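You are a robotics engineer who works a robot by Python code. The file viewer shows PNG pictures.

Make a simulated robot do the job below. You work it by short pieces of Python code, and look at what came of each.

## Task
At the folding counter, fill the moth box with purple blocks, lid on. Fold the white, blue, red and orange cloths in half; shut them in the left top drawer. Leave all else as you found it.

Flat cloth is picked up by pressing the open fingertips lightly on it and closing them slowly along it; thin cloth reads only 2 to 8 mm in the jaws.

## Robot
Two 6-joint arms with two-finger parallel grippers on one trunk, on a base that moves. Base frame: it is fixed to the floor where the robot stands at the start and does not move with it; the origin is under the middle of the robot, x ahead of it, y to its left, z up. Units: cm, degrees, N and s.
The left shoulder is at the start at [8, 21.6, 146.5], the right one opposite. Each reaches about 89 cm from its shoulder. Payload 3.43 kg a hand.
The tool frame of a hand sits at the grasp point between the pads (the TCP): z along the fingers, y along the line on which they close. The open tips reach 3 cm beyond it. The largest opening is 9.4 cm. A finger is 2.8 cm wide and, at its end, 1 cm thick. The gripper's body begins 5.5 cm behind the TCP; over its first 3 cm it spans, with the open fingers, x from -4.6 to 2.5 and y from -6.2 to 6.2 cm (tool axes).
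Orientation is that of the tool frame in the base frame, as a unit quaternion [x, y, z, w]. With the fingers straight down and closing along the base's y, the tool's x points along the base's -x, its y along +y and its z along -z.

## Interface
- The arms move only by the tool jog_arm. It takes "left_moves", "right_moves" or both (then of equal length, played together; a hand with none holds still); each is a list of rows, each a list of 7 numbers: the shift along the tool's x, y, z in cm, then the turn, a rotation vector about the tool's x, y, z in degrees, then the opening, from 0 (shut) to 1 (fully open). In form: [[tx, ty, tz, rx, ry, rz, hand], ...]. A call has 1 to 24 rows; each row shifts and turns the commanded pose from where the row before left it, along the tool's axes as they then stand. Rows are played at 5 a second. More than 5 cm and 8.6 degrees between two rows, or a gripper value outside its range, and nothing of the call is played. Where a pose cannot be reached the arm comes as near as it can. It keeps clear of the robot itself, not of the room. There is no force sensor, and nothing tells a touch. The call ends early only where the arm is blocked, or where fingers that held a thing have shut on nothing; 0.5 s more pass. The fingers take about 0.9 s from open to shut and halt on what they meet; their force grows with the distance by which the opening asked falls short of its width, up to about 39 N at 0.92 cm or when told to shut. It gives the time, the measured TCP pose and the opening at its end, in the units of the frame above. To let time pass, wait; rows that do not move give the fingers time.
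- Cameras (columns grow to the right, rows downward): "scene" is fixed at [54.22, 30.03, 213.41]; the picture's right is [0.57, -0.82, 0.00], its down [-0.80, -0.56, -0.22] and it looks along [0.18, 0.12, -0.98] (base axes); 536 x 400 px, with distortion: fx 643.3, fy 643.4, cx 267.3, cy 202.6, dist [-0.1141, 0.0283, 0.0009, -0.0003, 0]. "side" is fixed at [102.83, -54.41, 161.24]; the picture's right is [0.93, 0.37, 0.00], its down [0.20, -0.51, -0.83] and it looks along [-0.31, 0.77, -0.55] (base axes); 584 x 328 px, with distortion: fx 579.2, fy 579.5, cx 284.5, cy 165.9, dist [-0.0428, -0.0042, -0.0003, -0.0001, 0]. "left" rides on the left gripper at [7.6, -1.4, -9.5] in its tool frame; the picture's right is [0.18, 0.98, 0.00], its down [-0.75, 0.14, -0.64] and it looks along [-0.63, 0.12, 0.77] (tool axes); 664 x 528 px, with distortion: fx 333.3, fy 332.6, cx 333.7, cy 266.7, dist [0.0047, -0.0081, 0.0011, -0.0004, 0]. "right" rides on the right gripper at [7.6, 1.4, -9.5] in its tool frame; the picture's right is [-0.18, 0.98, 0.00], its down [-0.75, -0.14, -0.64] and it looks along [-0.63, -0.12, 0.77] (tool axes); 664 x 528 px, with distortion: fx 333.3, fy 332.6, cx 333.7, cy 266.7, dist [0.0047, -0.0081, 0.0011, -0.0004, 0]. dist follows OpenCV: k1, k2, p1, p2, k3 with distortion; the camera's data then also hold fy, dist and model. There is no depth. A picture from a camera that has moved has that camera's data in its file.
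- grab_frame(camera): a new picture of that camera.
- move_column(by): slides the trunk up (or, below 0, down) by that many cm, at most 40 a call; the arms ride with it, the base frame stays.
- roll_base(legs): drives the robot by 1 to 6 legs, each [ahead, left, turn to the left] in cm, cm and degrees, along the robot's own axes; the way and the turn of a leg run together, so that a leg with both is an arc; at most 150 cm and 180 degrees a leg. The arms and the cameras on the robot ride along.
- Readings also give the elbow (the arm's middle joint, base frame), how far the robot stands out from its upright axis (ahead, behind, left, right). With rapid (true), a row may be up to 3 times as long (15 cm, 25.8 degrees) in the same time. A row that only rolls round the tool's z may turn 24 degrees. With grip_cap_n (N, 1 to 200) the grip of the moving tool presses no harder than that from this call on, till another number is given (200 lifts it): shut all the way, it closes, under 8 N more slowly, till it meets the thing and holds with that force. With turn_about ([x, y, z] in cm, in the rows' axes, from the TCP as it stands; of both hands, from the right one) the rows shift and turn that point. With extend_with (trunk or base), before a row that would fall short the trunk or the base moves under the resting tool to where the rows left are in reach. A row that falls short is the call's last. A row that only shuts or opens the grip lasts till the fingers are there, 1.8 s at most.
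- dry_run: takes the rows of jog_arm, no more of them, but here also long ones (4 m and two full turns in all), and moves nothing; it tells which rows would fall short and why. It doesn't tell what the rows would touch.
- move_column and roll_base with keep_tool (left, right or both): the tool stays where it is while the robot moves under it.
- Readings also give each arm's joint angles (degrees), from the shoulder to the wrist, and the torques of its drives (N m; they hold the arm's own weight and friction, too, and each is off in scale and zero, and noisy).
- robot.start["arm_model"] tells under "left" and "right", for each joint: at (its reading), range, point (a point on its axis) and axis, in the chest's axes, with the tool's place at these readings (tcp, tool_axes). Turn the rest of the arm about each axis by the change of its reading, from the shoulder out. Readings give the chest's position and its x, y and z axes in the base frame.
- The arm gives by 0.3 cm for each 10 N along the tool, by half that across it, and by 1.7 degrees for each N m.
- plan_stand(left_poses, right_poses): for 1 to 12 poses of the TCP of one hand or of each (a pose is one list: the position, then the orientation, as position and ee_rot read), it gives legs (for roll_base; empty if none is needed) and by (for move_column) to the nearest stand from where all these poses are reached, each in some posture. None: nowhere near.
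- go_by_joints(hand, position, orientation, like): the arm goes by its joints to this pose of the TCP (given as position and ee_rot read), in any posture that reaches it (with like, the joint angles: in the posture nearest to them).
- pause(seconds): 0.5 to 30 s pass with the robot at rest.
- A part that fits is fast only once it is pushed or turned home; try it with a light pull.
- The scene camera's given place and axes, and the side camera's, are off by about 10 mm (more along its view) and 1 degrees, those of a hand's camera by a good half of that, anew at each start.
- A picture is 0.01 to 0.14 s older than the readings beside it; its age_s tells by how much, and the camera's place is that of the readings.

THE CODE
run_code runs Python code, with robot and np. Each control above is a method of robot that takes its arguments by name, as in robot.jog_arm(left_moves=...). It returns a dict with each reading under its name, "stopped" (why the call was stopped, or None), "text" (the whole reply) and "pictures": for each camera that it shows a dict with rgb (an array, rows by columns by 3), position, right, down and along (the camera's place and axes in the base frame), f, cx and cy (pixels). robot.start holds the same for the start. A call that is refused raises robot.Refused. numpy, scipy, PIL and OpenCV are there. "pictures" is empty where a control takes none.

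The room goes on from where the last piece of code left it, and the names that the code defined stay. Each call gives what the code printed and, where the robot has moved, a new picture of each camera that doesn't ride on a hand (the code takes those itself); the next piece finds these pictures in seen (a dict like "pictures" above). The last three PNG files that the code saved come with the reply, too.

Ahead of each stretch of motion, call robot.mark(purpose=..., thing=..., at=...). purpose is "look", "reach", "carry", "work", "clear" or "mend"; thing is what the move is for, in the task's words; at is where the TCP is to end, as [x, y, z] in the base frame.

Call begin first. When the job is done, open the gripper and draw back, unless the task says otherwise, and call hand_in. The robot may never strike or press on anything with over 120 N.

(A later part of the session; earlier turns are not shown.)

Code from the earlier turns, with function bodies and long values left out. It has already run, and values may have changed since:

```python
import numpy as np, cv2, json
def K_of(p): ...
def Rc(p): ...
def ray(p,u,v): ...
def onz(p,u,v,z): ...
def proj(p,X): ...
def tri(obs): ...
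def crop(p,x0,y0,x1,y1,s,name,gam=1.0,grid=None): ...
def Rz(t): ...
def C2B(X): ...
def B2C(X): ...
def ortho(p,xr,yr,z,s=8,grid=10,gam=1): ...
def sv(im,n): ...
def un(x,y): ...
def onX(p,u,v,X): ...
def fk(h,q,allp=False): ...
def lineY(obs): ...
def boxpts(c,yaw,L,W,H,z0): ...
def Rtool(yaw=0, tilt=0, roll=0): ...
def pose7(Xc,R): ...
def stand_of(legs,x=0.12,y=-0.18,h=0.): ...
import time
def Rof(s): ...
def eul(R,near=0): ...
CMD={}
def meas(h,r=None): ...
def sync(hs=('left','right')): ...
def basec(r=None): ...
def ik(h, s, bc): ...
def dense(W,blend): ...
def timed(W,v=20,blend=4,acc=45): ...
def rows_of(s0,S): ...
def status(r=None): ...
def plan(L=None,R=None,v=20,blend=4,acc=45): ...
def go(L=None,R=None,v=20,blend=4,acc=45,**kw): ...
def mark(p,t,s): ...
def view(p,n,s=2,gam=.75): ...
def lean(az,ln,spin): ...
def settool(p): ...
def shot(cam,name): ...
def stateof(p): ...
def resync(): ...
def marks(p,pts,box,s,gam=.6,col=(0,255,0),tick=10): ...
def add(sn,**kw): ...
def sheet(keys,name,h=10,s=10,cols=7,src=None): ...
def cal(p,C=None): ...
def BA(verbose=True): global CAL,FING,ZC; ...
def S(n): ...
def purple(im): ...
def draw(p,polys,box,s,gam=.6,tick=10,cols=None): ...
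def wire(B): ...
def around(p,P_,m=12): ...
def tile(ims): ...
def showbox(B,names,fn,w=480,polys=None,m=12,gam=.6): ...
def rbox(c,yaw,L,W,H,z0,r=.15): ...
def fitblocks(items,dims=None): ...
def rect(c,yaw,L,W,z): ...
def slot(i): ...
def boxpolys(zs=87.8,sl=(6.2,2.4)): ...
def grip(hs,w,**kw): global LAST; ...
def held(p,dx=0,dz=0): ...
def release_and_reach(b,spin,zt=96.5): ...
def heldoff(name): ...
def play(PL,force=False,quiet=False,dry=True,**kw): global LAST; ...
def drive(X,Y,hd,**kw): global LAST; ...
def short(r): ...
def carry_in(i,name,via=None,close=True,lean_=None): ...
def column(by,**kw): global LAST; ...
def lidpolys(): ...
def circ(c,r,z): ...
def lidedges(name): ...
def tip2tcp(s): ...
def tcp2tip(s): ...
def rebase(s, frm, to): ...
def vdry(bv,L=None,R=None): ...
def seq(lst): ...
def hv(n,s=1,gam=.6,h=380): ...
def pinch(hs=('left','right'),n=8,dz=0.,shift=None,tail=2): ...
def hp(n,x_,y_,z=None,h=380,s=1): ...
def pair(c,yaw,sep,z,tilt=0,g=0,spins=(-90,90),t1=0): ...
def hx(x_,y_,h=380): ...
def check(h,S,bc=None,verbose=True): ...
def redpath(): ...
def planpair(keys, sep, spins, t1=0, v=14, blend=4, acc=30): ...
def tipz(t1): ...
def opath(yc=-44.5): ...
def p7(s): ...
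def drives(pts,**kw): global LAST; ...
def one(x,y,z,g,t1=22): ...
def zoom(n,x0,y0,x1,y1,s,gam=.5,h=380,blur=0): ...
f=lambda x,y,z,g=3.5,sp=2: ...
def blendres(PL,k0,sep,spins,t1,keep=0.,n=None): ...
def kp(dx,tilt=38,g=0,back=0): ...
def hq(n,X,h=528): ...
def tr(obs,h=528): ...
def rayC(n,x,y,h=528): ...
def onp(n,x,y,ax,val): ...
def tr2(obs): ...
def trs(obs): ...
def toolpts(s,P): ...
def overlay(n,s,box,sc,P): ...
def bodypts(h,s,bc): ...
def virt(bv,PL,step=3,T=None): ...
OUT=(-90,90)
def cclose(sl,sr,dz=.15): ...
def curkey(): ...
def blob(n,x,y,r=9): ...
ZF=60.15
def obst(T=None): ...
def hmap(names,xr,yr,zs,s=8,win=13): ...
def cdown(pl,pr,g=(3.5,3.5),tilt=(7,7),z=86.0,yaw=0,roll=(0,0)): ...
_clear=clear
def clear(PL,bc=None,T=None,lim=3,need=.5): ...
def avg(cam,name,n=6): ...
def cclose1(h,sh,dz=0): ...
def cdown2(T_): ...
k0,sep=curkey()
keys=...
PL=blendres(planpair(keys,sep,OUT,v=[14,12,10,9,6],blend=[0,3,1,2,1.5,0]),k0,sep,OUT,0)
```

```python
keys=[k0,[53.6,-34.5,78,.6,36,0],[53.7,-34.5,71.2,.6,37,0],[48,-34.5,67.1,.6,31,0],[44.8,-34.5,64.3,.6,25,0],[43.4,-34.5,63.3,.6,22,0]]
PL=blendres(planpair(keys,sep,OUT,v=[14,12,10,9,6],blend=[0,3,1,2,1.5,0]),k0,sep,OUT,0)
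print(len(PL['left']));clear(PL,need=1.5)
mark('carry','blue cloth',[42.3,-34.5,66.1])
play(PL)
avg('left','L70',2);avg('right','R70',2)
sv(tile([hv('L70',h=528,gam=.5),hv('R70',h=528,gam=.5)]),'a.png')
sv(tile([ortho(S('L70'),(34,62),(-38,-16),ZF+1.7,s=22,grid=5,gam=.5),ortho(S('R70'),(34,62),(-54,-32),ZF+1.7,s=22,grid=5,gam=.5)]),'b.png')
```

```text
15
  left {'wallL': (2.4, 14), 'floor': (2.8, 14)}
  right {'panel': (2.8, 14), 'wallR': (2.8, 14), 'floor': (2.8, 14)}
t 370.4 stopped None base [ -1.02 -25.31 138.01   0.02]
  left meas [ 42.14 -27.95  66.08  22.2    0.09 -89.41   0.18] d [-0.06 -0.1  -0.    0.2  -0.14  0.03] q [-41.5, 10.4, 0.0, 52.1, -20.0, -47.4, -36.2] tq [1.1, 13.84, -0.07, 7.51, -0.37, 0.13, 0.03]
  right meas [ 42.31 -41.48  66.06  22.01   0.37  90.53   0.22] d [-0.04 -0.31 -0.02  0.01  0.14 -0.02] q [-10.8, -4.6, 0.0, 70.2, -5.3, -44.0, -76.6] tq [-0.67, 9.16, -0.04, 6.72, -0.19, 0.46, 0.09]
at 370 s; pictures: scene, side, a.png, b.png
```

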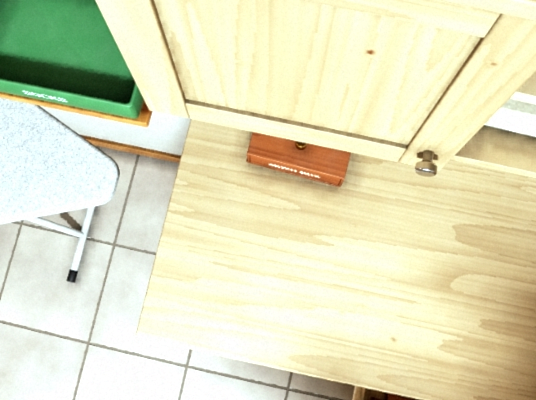

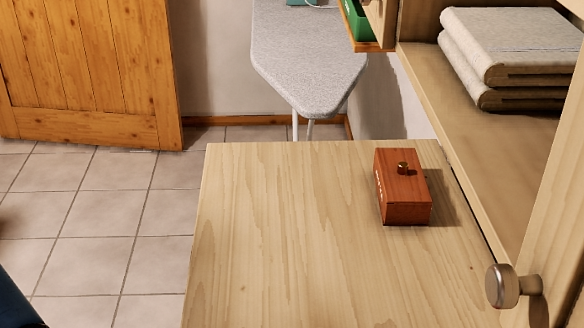

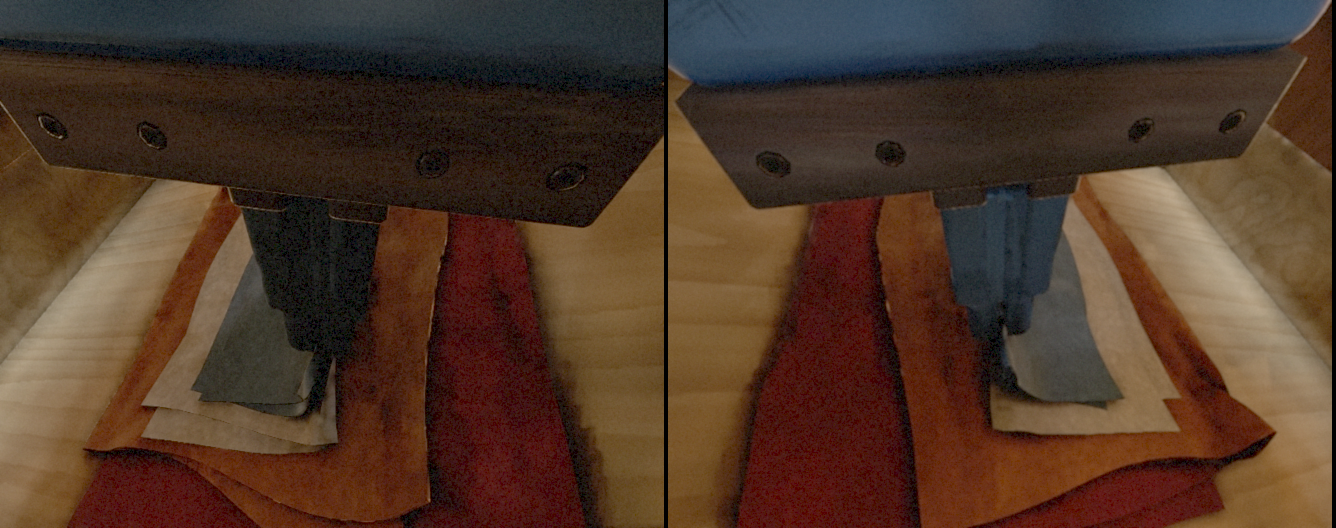

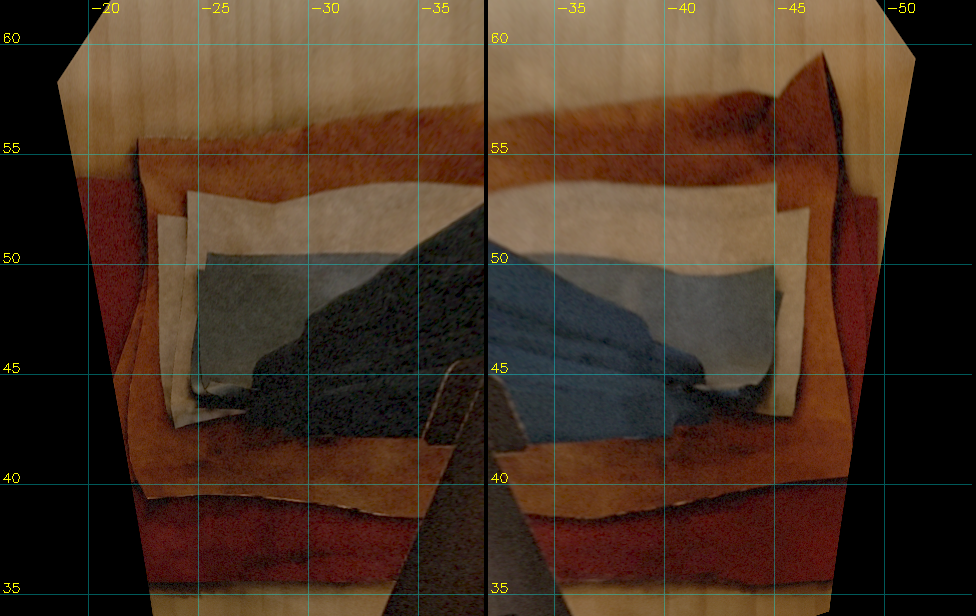

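```python
mark('clear','blue cloth',[40,-33,83])
grip(('left','right'),2.0)
k0,sep=curkey()
W=[pair([41.8,-34.5],.6,sep,65,19,2.2,OUT),pair([41,-33],.6,18,80,15,3.4,OUT)]
PL=plan(L=[w[0] for w in W],R=[w[1] for w in W],v=[9,20],blend=2);print(len(PL['left']));clear(PL,need=1.5)
play(PL)
avg('left','L71',4);avg('right','R71',4)
sv(tile([hv('L71',h=528,gam=.5),hv('R71',h=528,gam=.5)]),'a.png')
sv(tile([ortho(S('L71'),(32,62),(-38,-16),ZF+1.4,s=26,grid=5,gam=.5),ortho(S('R71'),(32,62),(-54,-32),ZF+1.4,s=26,grid=5,gam=.5)]),'b.png')
```

```text
grip [1.98, 2.02] t 371.1 None
8
  left {'floor': (2.9, 0)}
  right {'floor': (2.9, 0)}
t 373.3 stopped None base [ -0.99 -25.32 138.01   0.02]
  left meas [ 40.12 -24.08  82.84  14.79   0.23 -89.75   3.49] d [-0.01 -0.07 -0.06 -0.21  0.07 -0.33] q [-36.3, -1.7, 0.0, 100.2, -8.9, -86.6, -53.9] tq [0.41, 11.81, -0.16, 8.91, -0.37, 0.44, 0.1]
  right meas [ 40.34 -42.34  82.83  14.88   0.33  90.55   3.53] d [ 0.02 -0.33 -0.07 -0.12  0.18 -0.03] q [-8.9, -11.5, 0.0, 109.7, -1.9, -83.4, -81.7] tq [0.24, 8.11, 0.43, 9.5, -0.02, 0.28, -0.06]
at 373 s; pictures: scene, side, a.png, b.png
```

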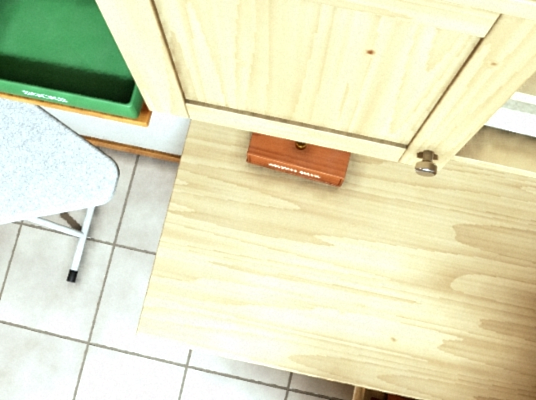

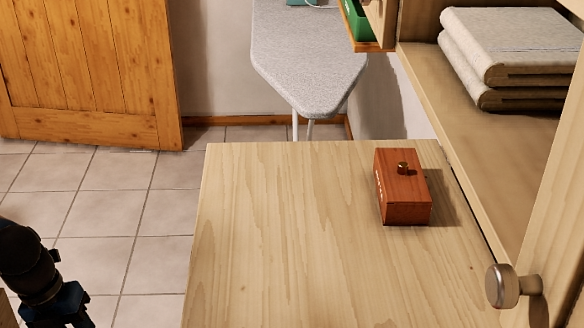

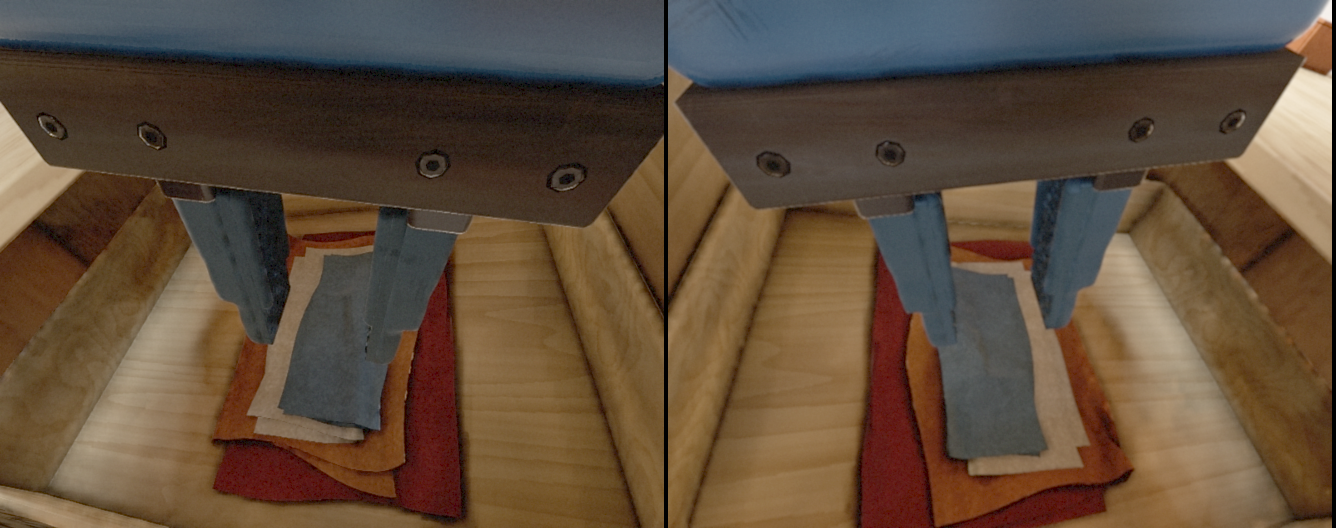

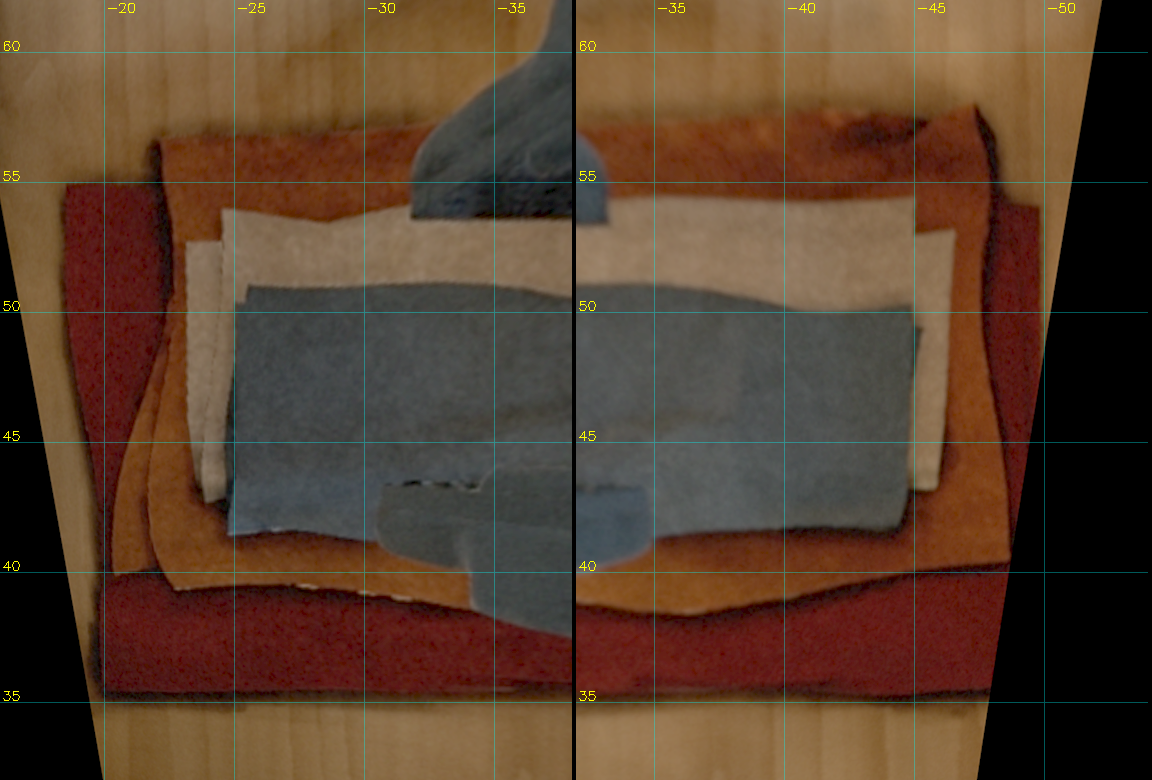

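```python
YP=-44.
def pp(T,tilt,gap=0,z=76.5):
    xf=59.73+(-34.7-YP)*np.tan(np.radians(.6))-T
    return tip2tcp([xf-gap-np.cos(np.radians(tilt))*1.0,YP-T*np.tan(np.radians(.6)),z,tilt,0,90.6,0])
Lk2=np.array([44,-8,100,18,0,-90,3.5])
Rw=[tip2tcp([35,-43,89,18,0,90.6,2]),tip2tcp([18.3,-44.4,89,22,0,90.6,0]),pp(38,24,gap=1.8)]
l0=CMD['left'].copy()
Lw=[np.array([41,-20,92,16,0,-90,3.5]),np.array([43,-11,99,18,0,-90,3.5]),Lk2]
PA=plan(L=Lw,R=Rw,v=[20,20,14],blend=5);print(len(PA['left']));_clear(PA);check('right',PA['right']);check('left',PA['left'])
print(robot.dry_run(**{h+'_moves':rows_of(CMD[h],S_[:24]) for h,S_ in PA.items()})['text'][:400])
Pw=[pp(38,24,gap=1.8),pp(36.5,25),pp(20,36),pp(3,47),pp(0,48)]
check('right',Pw)
for s,T in zip(Pw,(38,36.5,20,3,0)): _clear({'right':[s],'left':[Lk2]},T=T,lim=4)
print(robot.dry_run(right_moves=rows_of(CMD['right'],Rw+Pw[1:]))['text'][:300])
```

```text
13
  left {}
  right {'panel': (1.8, 12)}
right n 13 min [-44. -55.   0. 112. -20. -92. -81.  28. 102.] max [-10. -12.   0. 144.  -2. -55. -37.  44. 114.] ok []
left n 13 min [ -36.   -3.    0.  102.   -9. -112.  -84.   36.  102.] max [ -8.   1.   0. 129.  -3. -88. -54.  49. 102.] ok []
every row is in reach
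right n 5 min [-44. -50.   0.  78. -20. -55. -82.  40. 102.] max [ -5.   1.   0. 121.  -7. -31. -37.  58. 112.] ok []
  right {'panel': (1.8, 0)}
  left {}
  right {'panel': (0.0, 0)}
  left {}
  right {'panel': (0.0, 0)}
  left {}
  right {'panel': (0.0, 0)}
  left {}
  right {'counter': (1.7, 0), 'panel': (0.0, 0)}
  left {}
every row is in reach
at 373 s; pictures: scene, side
```

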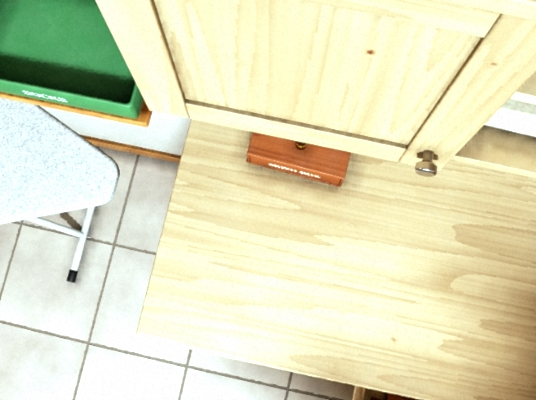

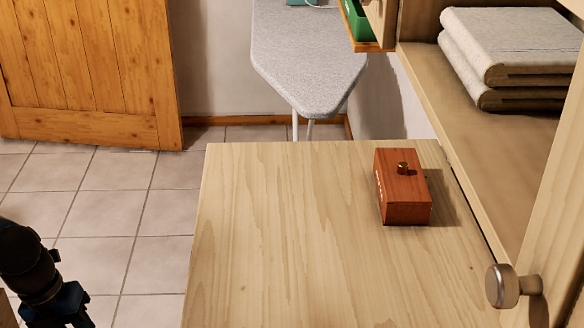

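```python
YP=-45.5
Rw=[tip2tcp([35,-44,87.5,16,0,90.6,2]),tip2tcp([18.5,-45.9,87.8,18,0,90.6,0]),pp(38,20,gap=1.8)]
PA=plan(L=Lw,R=Rw,v=[19,19,13],blend=3.5);print(len(PA['left']));clear(PA,need=1.3);check('right',PA['right'])
mark('reach','left top drawer',Rw[-1])
play(PA)
Pw=[pp(37,21),pp(20,35),pp(3,47),pp(0,48,gap=-.1)]
PB=plan(R=Pw,v=[5,14,14,4],blend=2,acc=20);print(len(PB['right']));check('right',PB['right'])
mark('work','left top drawer',Pw[-1])
play(PB)
avg('left','L72',3);avg('right','R72',3)
sv(tile([hv('L72',h=528,gam=.6),hv('R72',h=528,gam=.6)]),'a.png')
```

```text
13
  left {}
  right {'panel': (1.8, 12)}
right n 13 min [-14. -54.   0. 112.  -6. -92. -83.  29. 102.] max [ -8. -12.   0. 143.  -2. -53. -74.  44. 114.] ok []
t 376.4 stopped None base [ -1.   -25.31 138.01   0.02]
  left meas [ 44.03  -8.09  99.98  18.13   0.17 -90.17   3.49] d [ 0.03 -0.09 -0.02  0.13  0.17 -0.17] q [-8.2, 1.0, 0.0, 129.2, -2.9, -112.1, -83.4] tq [0.45, 10.33, -0.04, 8.4, -0.2, 0.46, 0.12]
  right meas [ 18.06 -46.21  79.3   19.64   0.33  90.61   0.  ] d [-0.02 -0.31 -0.02 -0.36  0.33  0.01] q [-7.6, -49.2, 0.0, 122.0, -2.8, -53.3, -81.7] tq [0.47, -7.51, 0.89, 8.5, 0.08, 0.28, -0.08]
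22
right n 22 min [-12. -49.   0.  78.  -5. -55. -86.  40. 102.] max [ -2.   1.   0. 122.  -3. -31. -76.  58. 111.] ok []
t 381.1 stopped None base [ -1.01 -25.3  138.01   0.02]
  left meas [ 44.01  -8.1  100.01  18.14   0.18 -90.07   3.49] d [ 0.01 -0.1   0.01  0.14  0.18 -0.07] q [-8.2, 1.0, 0.0, 129.2, -2.9, -112.2, -83.4] tq [0.51, 11.32, -0.14, 7.99, -0.11, 0.61, 0.07]
  right meas [ 57.02 -45.83  78.49  47.74   0.25  90.39   0.  ] d [-0.03 -0.33 -0.02 -0.26  0.25 -0.21] q [-1.5, 1.0, 0.0, 78.2, -1.7, -31.4, -87.8] tq [0.57, 14.09, 0.15, 9.93, 0.07, 0.85, 0.01]
at 381 s; pictures: scene, side, a.png
```

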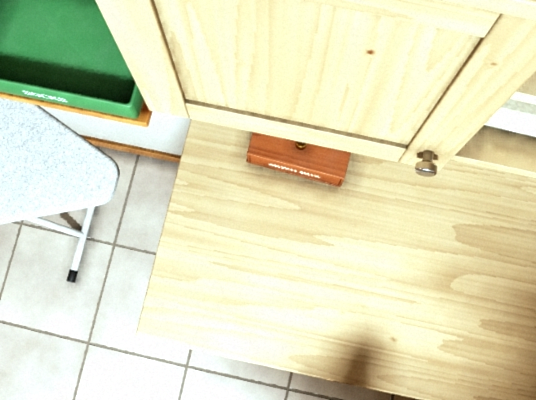

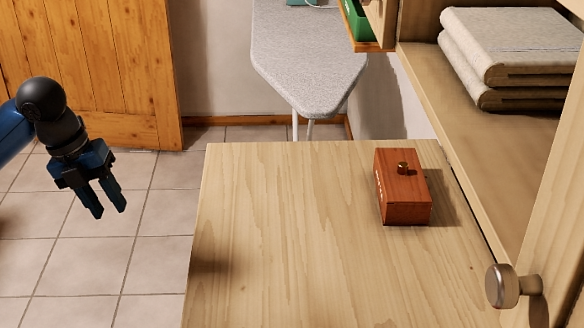

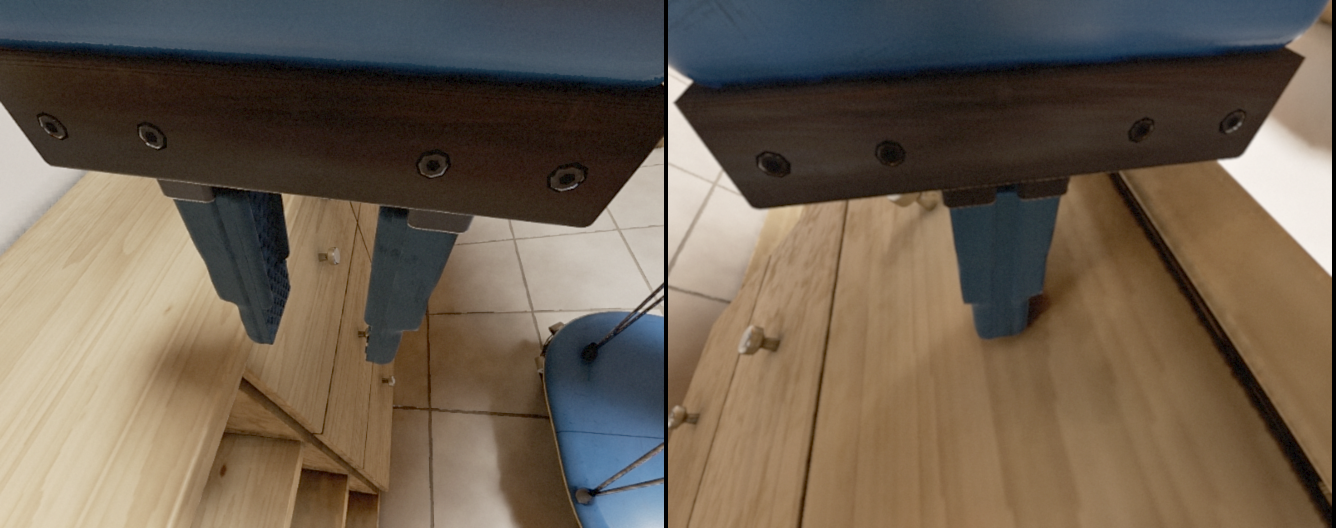

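```python
K0=[57.28,-34.7,72.6]
print(hq('L72',K0),hq('L72',[K0[0]-.5,K0[1],K0[2]]))
im=zoom('L72',305,235,355,280,16,gam=.7,h=528).copy()
uv=hq('L72',K0)[0];cv2.circle(im,(int((uv[0]-305+.5)*16),int((uv[1]-235+.5)*16)),5,(255,0,0),-1)
sv(tile([im,zoom('L72',230,350,410,510,4.5,gam=.7,h=528)]),'a.png')
```

```text
[[333.22 254.33]] [[336.25 254.09]]
at 381 s; pictures: a.png
```

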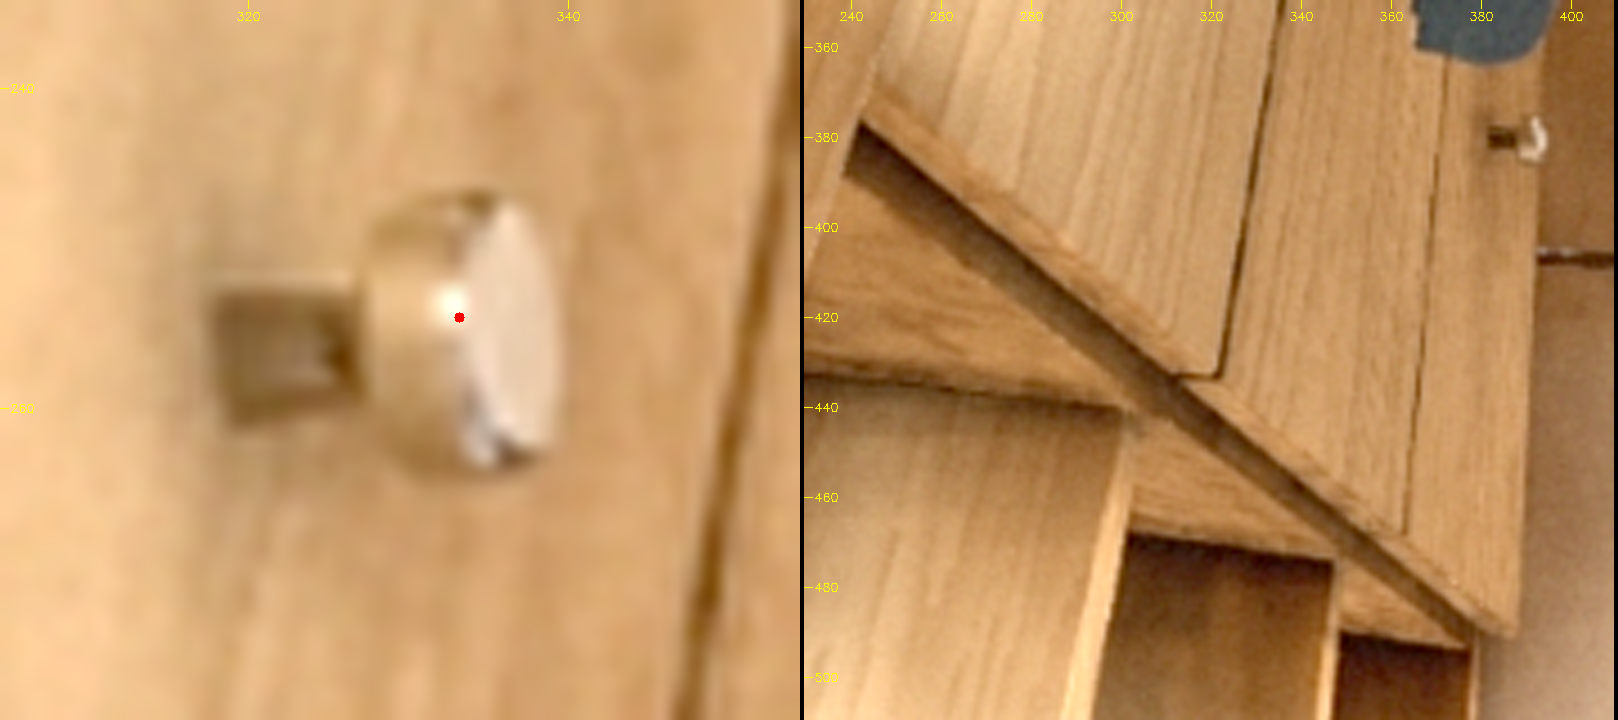

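```python
mark('work','left top drawer',pp(0,48,gap=-.4))
s=pp(0,48,gap=-.4);play({'right':np.array([(CMD['right']+s)/2,s])})
end=tip2tcp([42,-46,88,25,0,90.6,9.4]);l1=CMD['left'].copy();l1[6]=9.4
w=pp(5,46);w[6]=0
PL=plan(L=[CMD['left'].copy(),l1],R=[w,end],v=[12,20],blend=4);_clear({h:PL[h][2:] for h in PL},T=0,lim=5);check('right',PL['right'])
mark('clear','left top drawer',end)
play(PL)
time.sleep(1.)
avg('left','L73',3);avg('right','R73',3);shot('side','sd73');shot('scene','sc73')
sv(tile([hv('L73',h=528,gam=.6),hv('R73',h=528,gam=.6)]),'a.png')
ims=[]
for n in ('L73','R73'):
    uv=hq(n,K0)[0];x0,y0=int(uv[0])-30,int(uv[1])-30
    if 0<=x0<604 and 0<=y0<468:
        im=zoom(n,x0,y0,x0+60,y0+60,8,gam=.7,h=528).copy();cv2.circle(im,(int((uv[0]-x0+.5)*8),int((uv[1]-y0+.5)*8)),4,(255,0,0),-1);ims.append(im)
ims.append(marks(S('sd73'),[],(360,135,450,235),5,.7,tick=20))
sv(tile(ims),'b.png')
```

```text
t 381.6 stopped None base [ -1.14 -25.32 138.01   0.01]
  left meas [ 43.92  -8.13 100.05  18.13   0.17 -90.17   3.49] d [-0.08 -0.13  0.05  0.13  0.17 -0.17] q [-8.2, 1.0, 0.0, 129.2, -2.9, -112.2, -83.4] tq [0.5, 10.87, -0.09, 8.02, -0.14, 0.58, 0.06]
  right meas [ 57.03 -45.83  78.49  47.74   0.25  90.39   0.  ] d [-0.32 -0.33 -0.02 -0.26  0.25 -0.21] q [-1.5, 1.2, 0.0, 77.9, -1.6, -31.5, -88.0] tq [0.73, 18.17, 0.46, 10.8, -0.04, 1.27, 0.02]
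  left {}
  right {'counter': (4.9, 0), 'panel': (4.4, 0)}
right n 9 min [ -2. -15.   0.  79.  -3. -85. -89.  38. 102.] max [ -2.   1.   0. 125.  -1. -32. -86.  57. 102.] ok []
t 383.8 stopped None base [ -0.99 -25.3  138.01   0.02]
  left meas [ 44.03  -8.14  99.99  17.97   0.2  -90.17   9.4 ] d [ 0.03 -0.14 -0.01 -0.03  0.2  -0.17] q [-8.3, 1.0, 0.0, 129.1, -2.9, -112.3, -83.4] tq [0.57, 10.56, 0.07, 8.12, -0.14, 0.48, 0.06]
  right meas [ 40.71 -46.39  90.62  25.09   0.2   90.59   9.4 ] d [-0.02 -0.39 -0.1   0.09  0.2  -0.01] q [-0.9, -15.6, 0.0, 125.0, -0.2, -84.4, -89.7] tq [0.2, 6.13, 0.7, 10.03, 0.09, 0.37, -0.09]
at 384 s; pictures: scene, side, a.png, b.png
```

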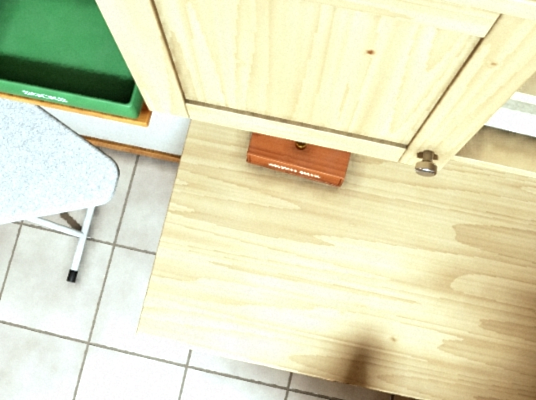

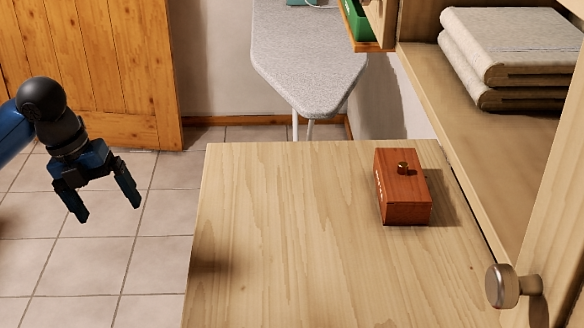

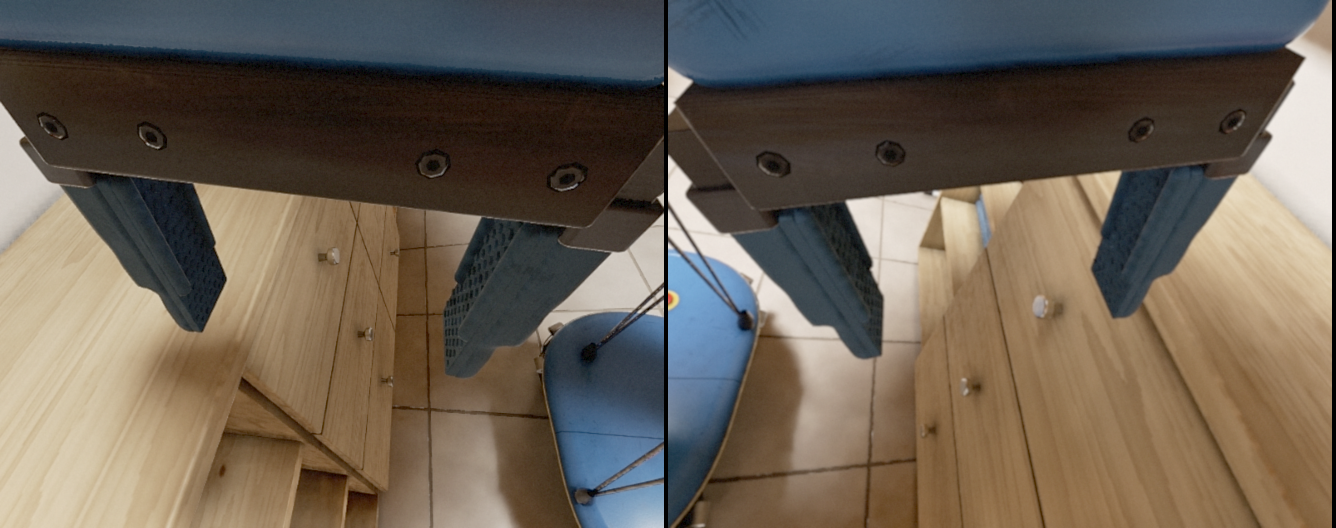

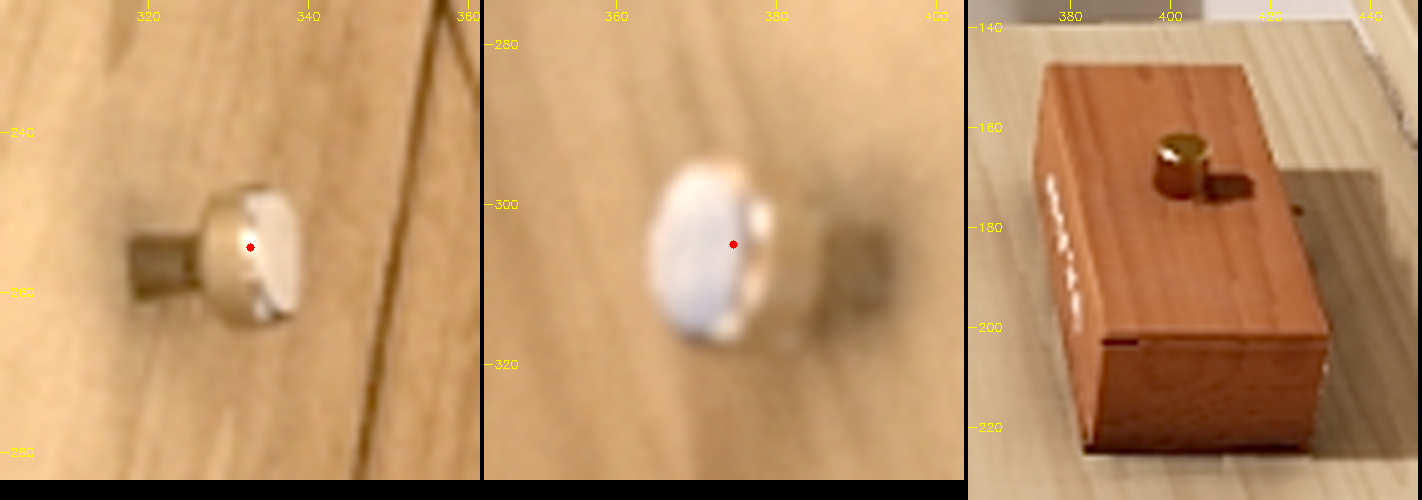

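Request:
hand_in()

```text
Handed in.
```

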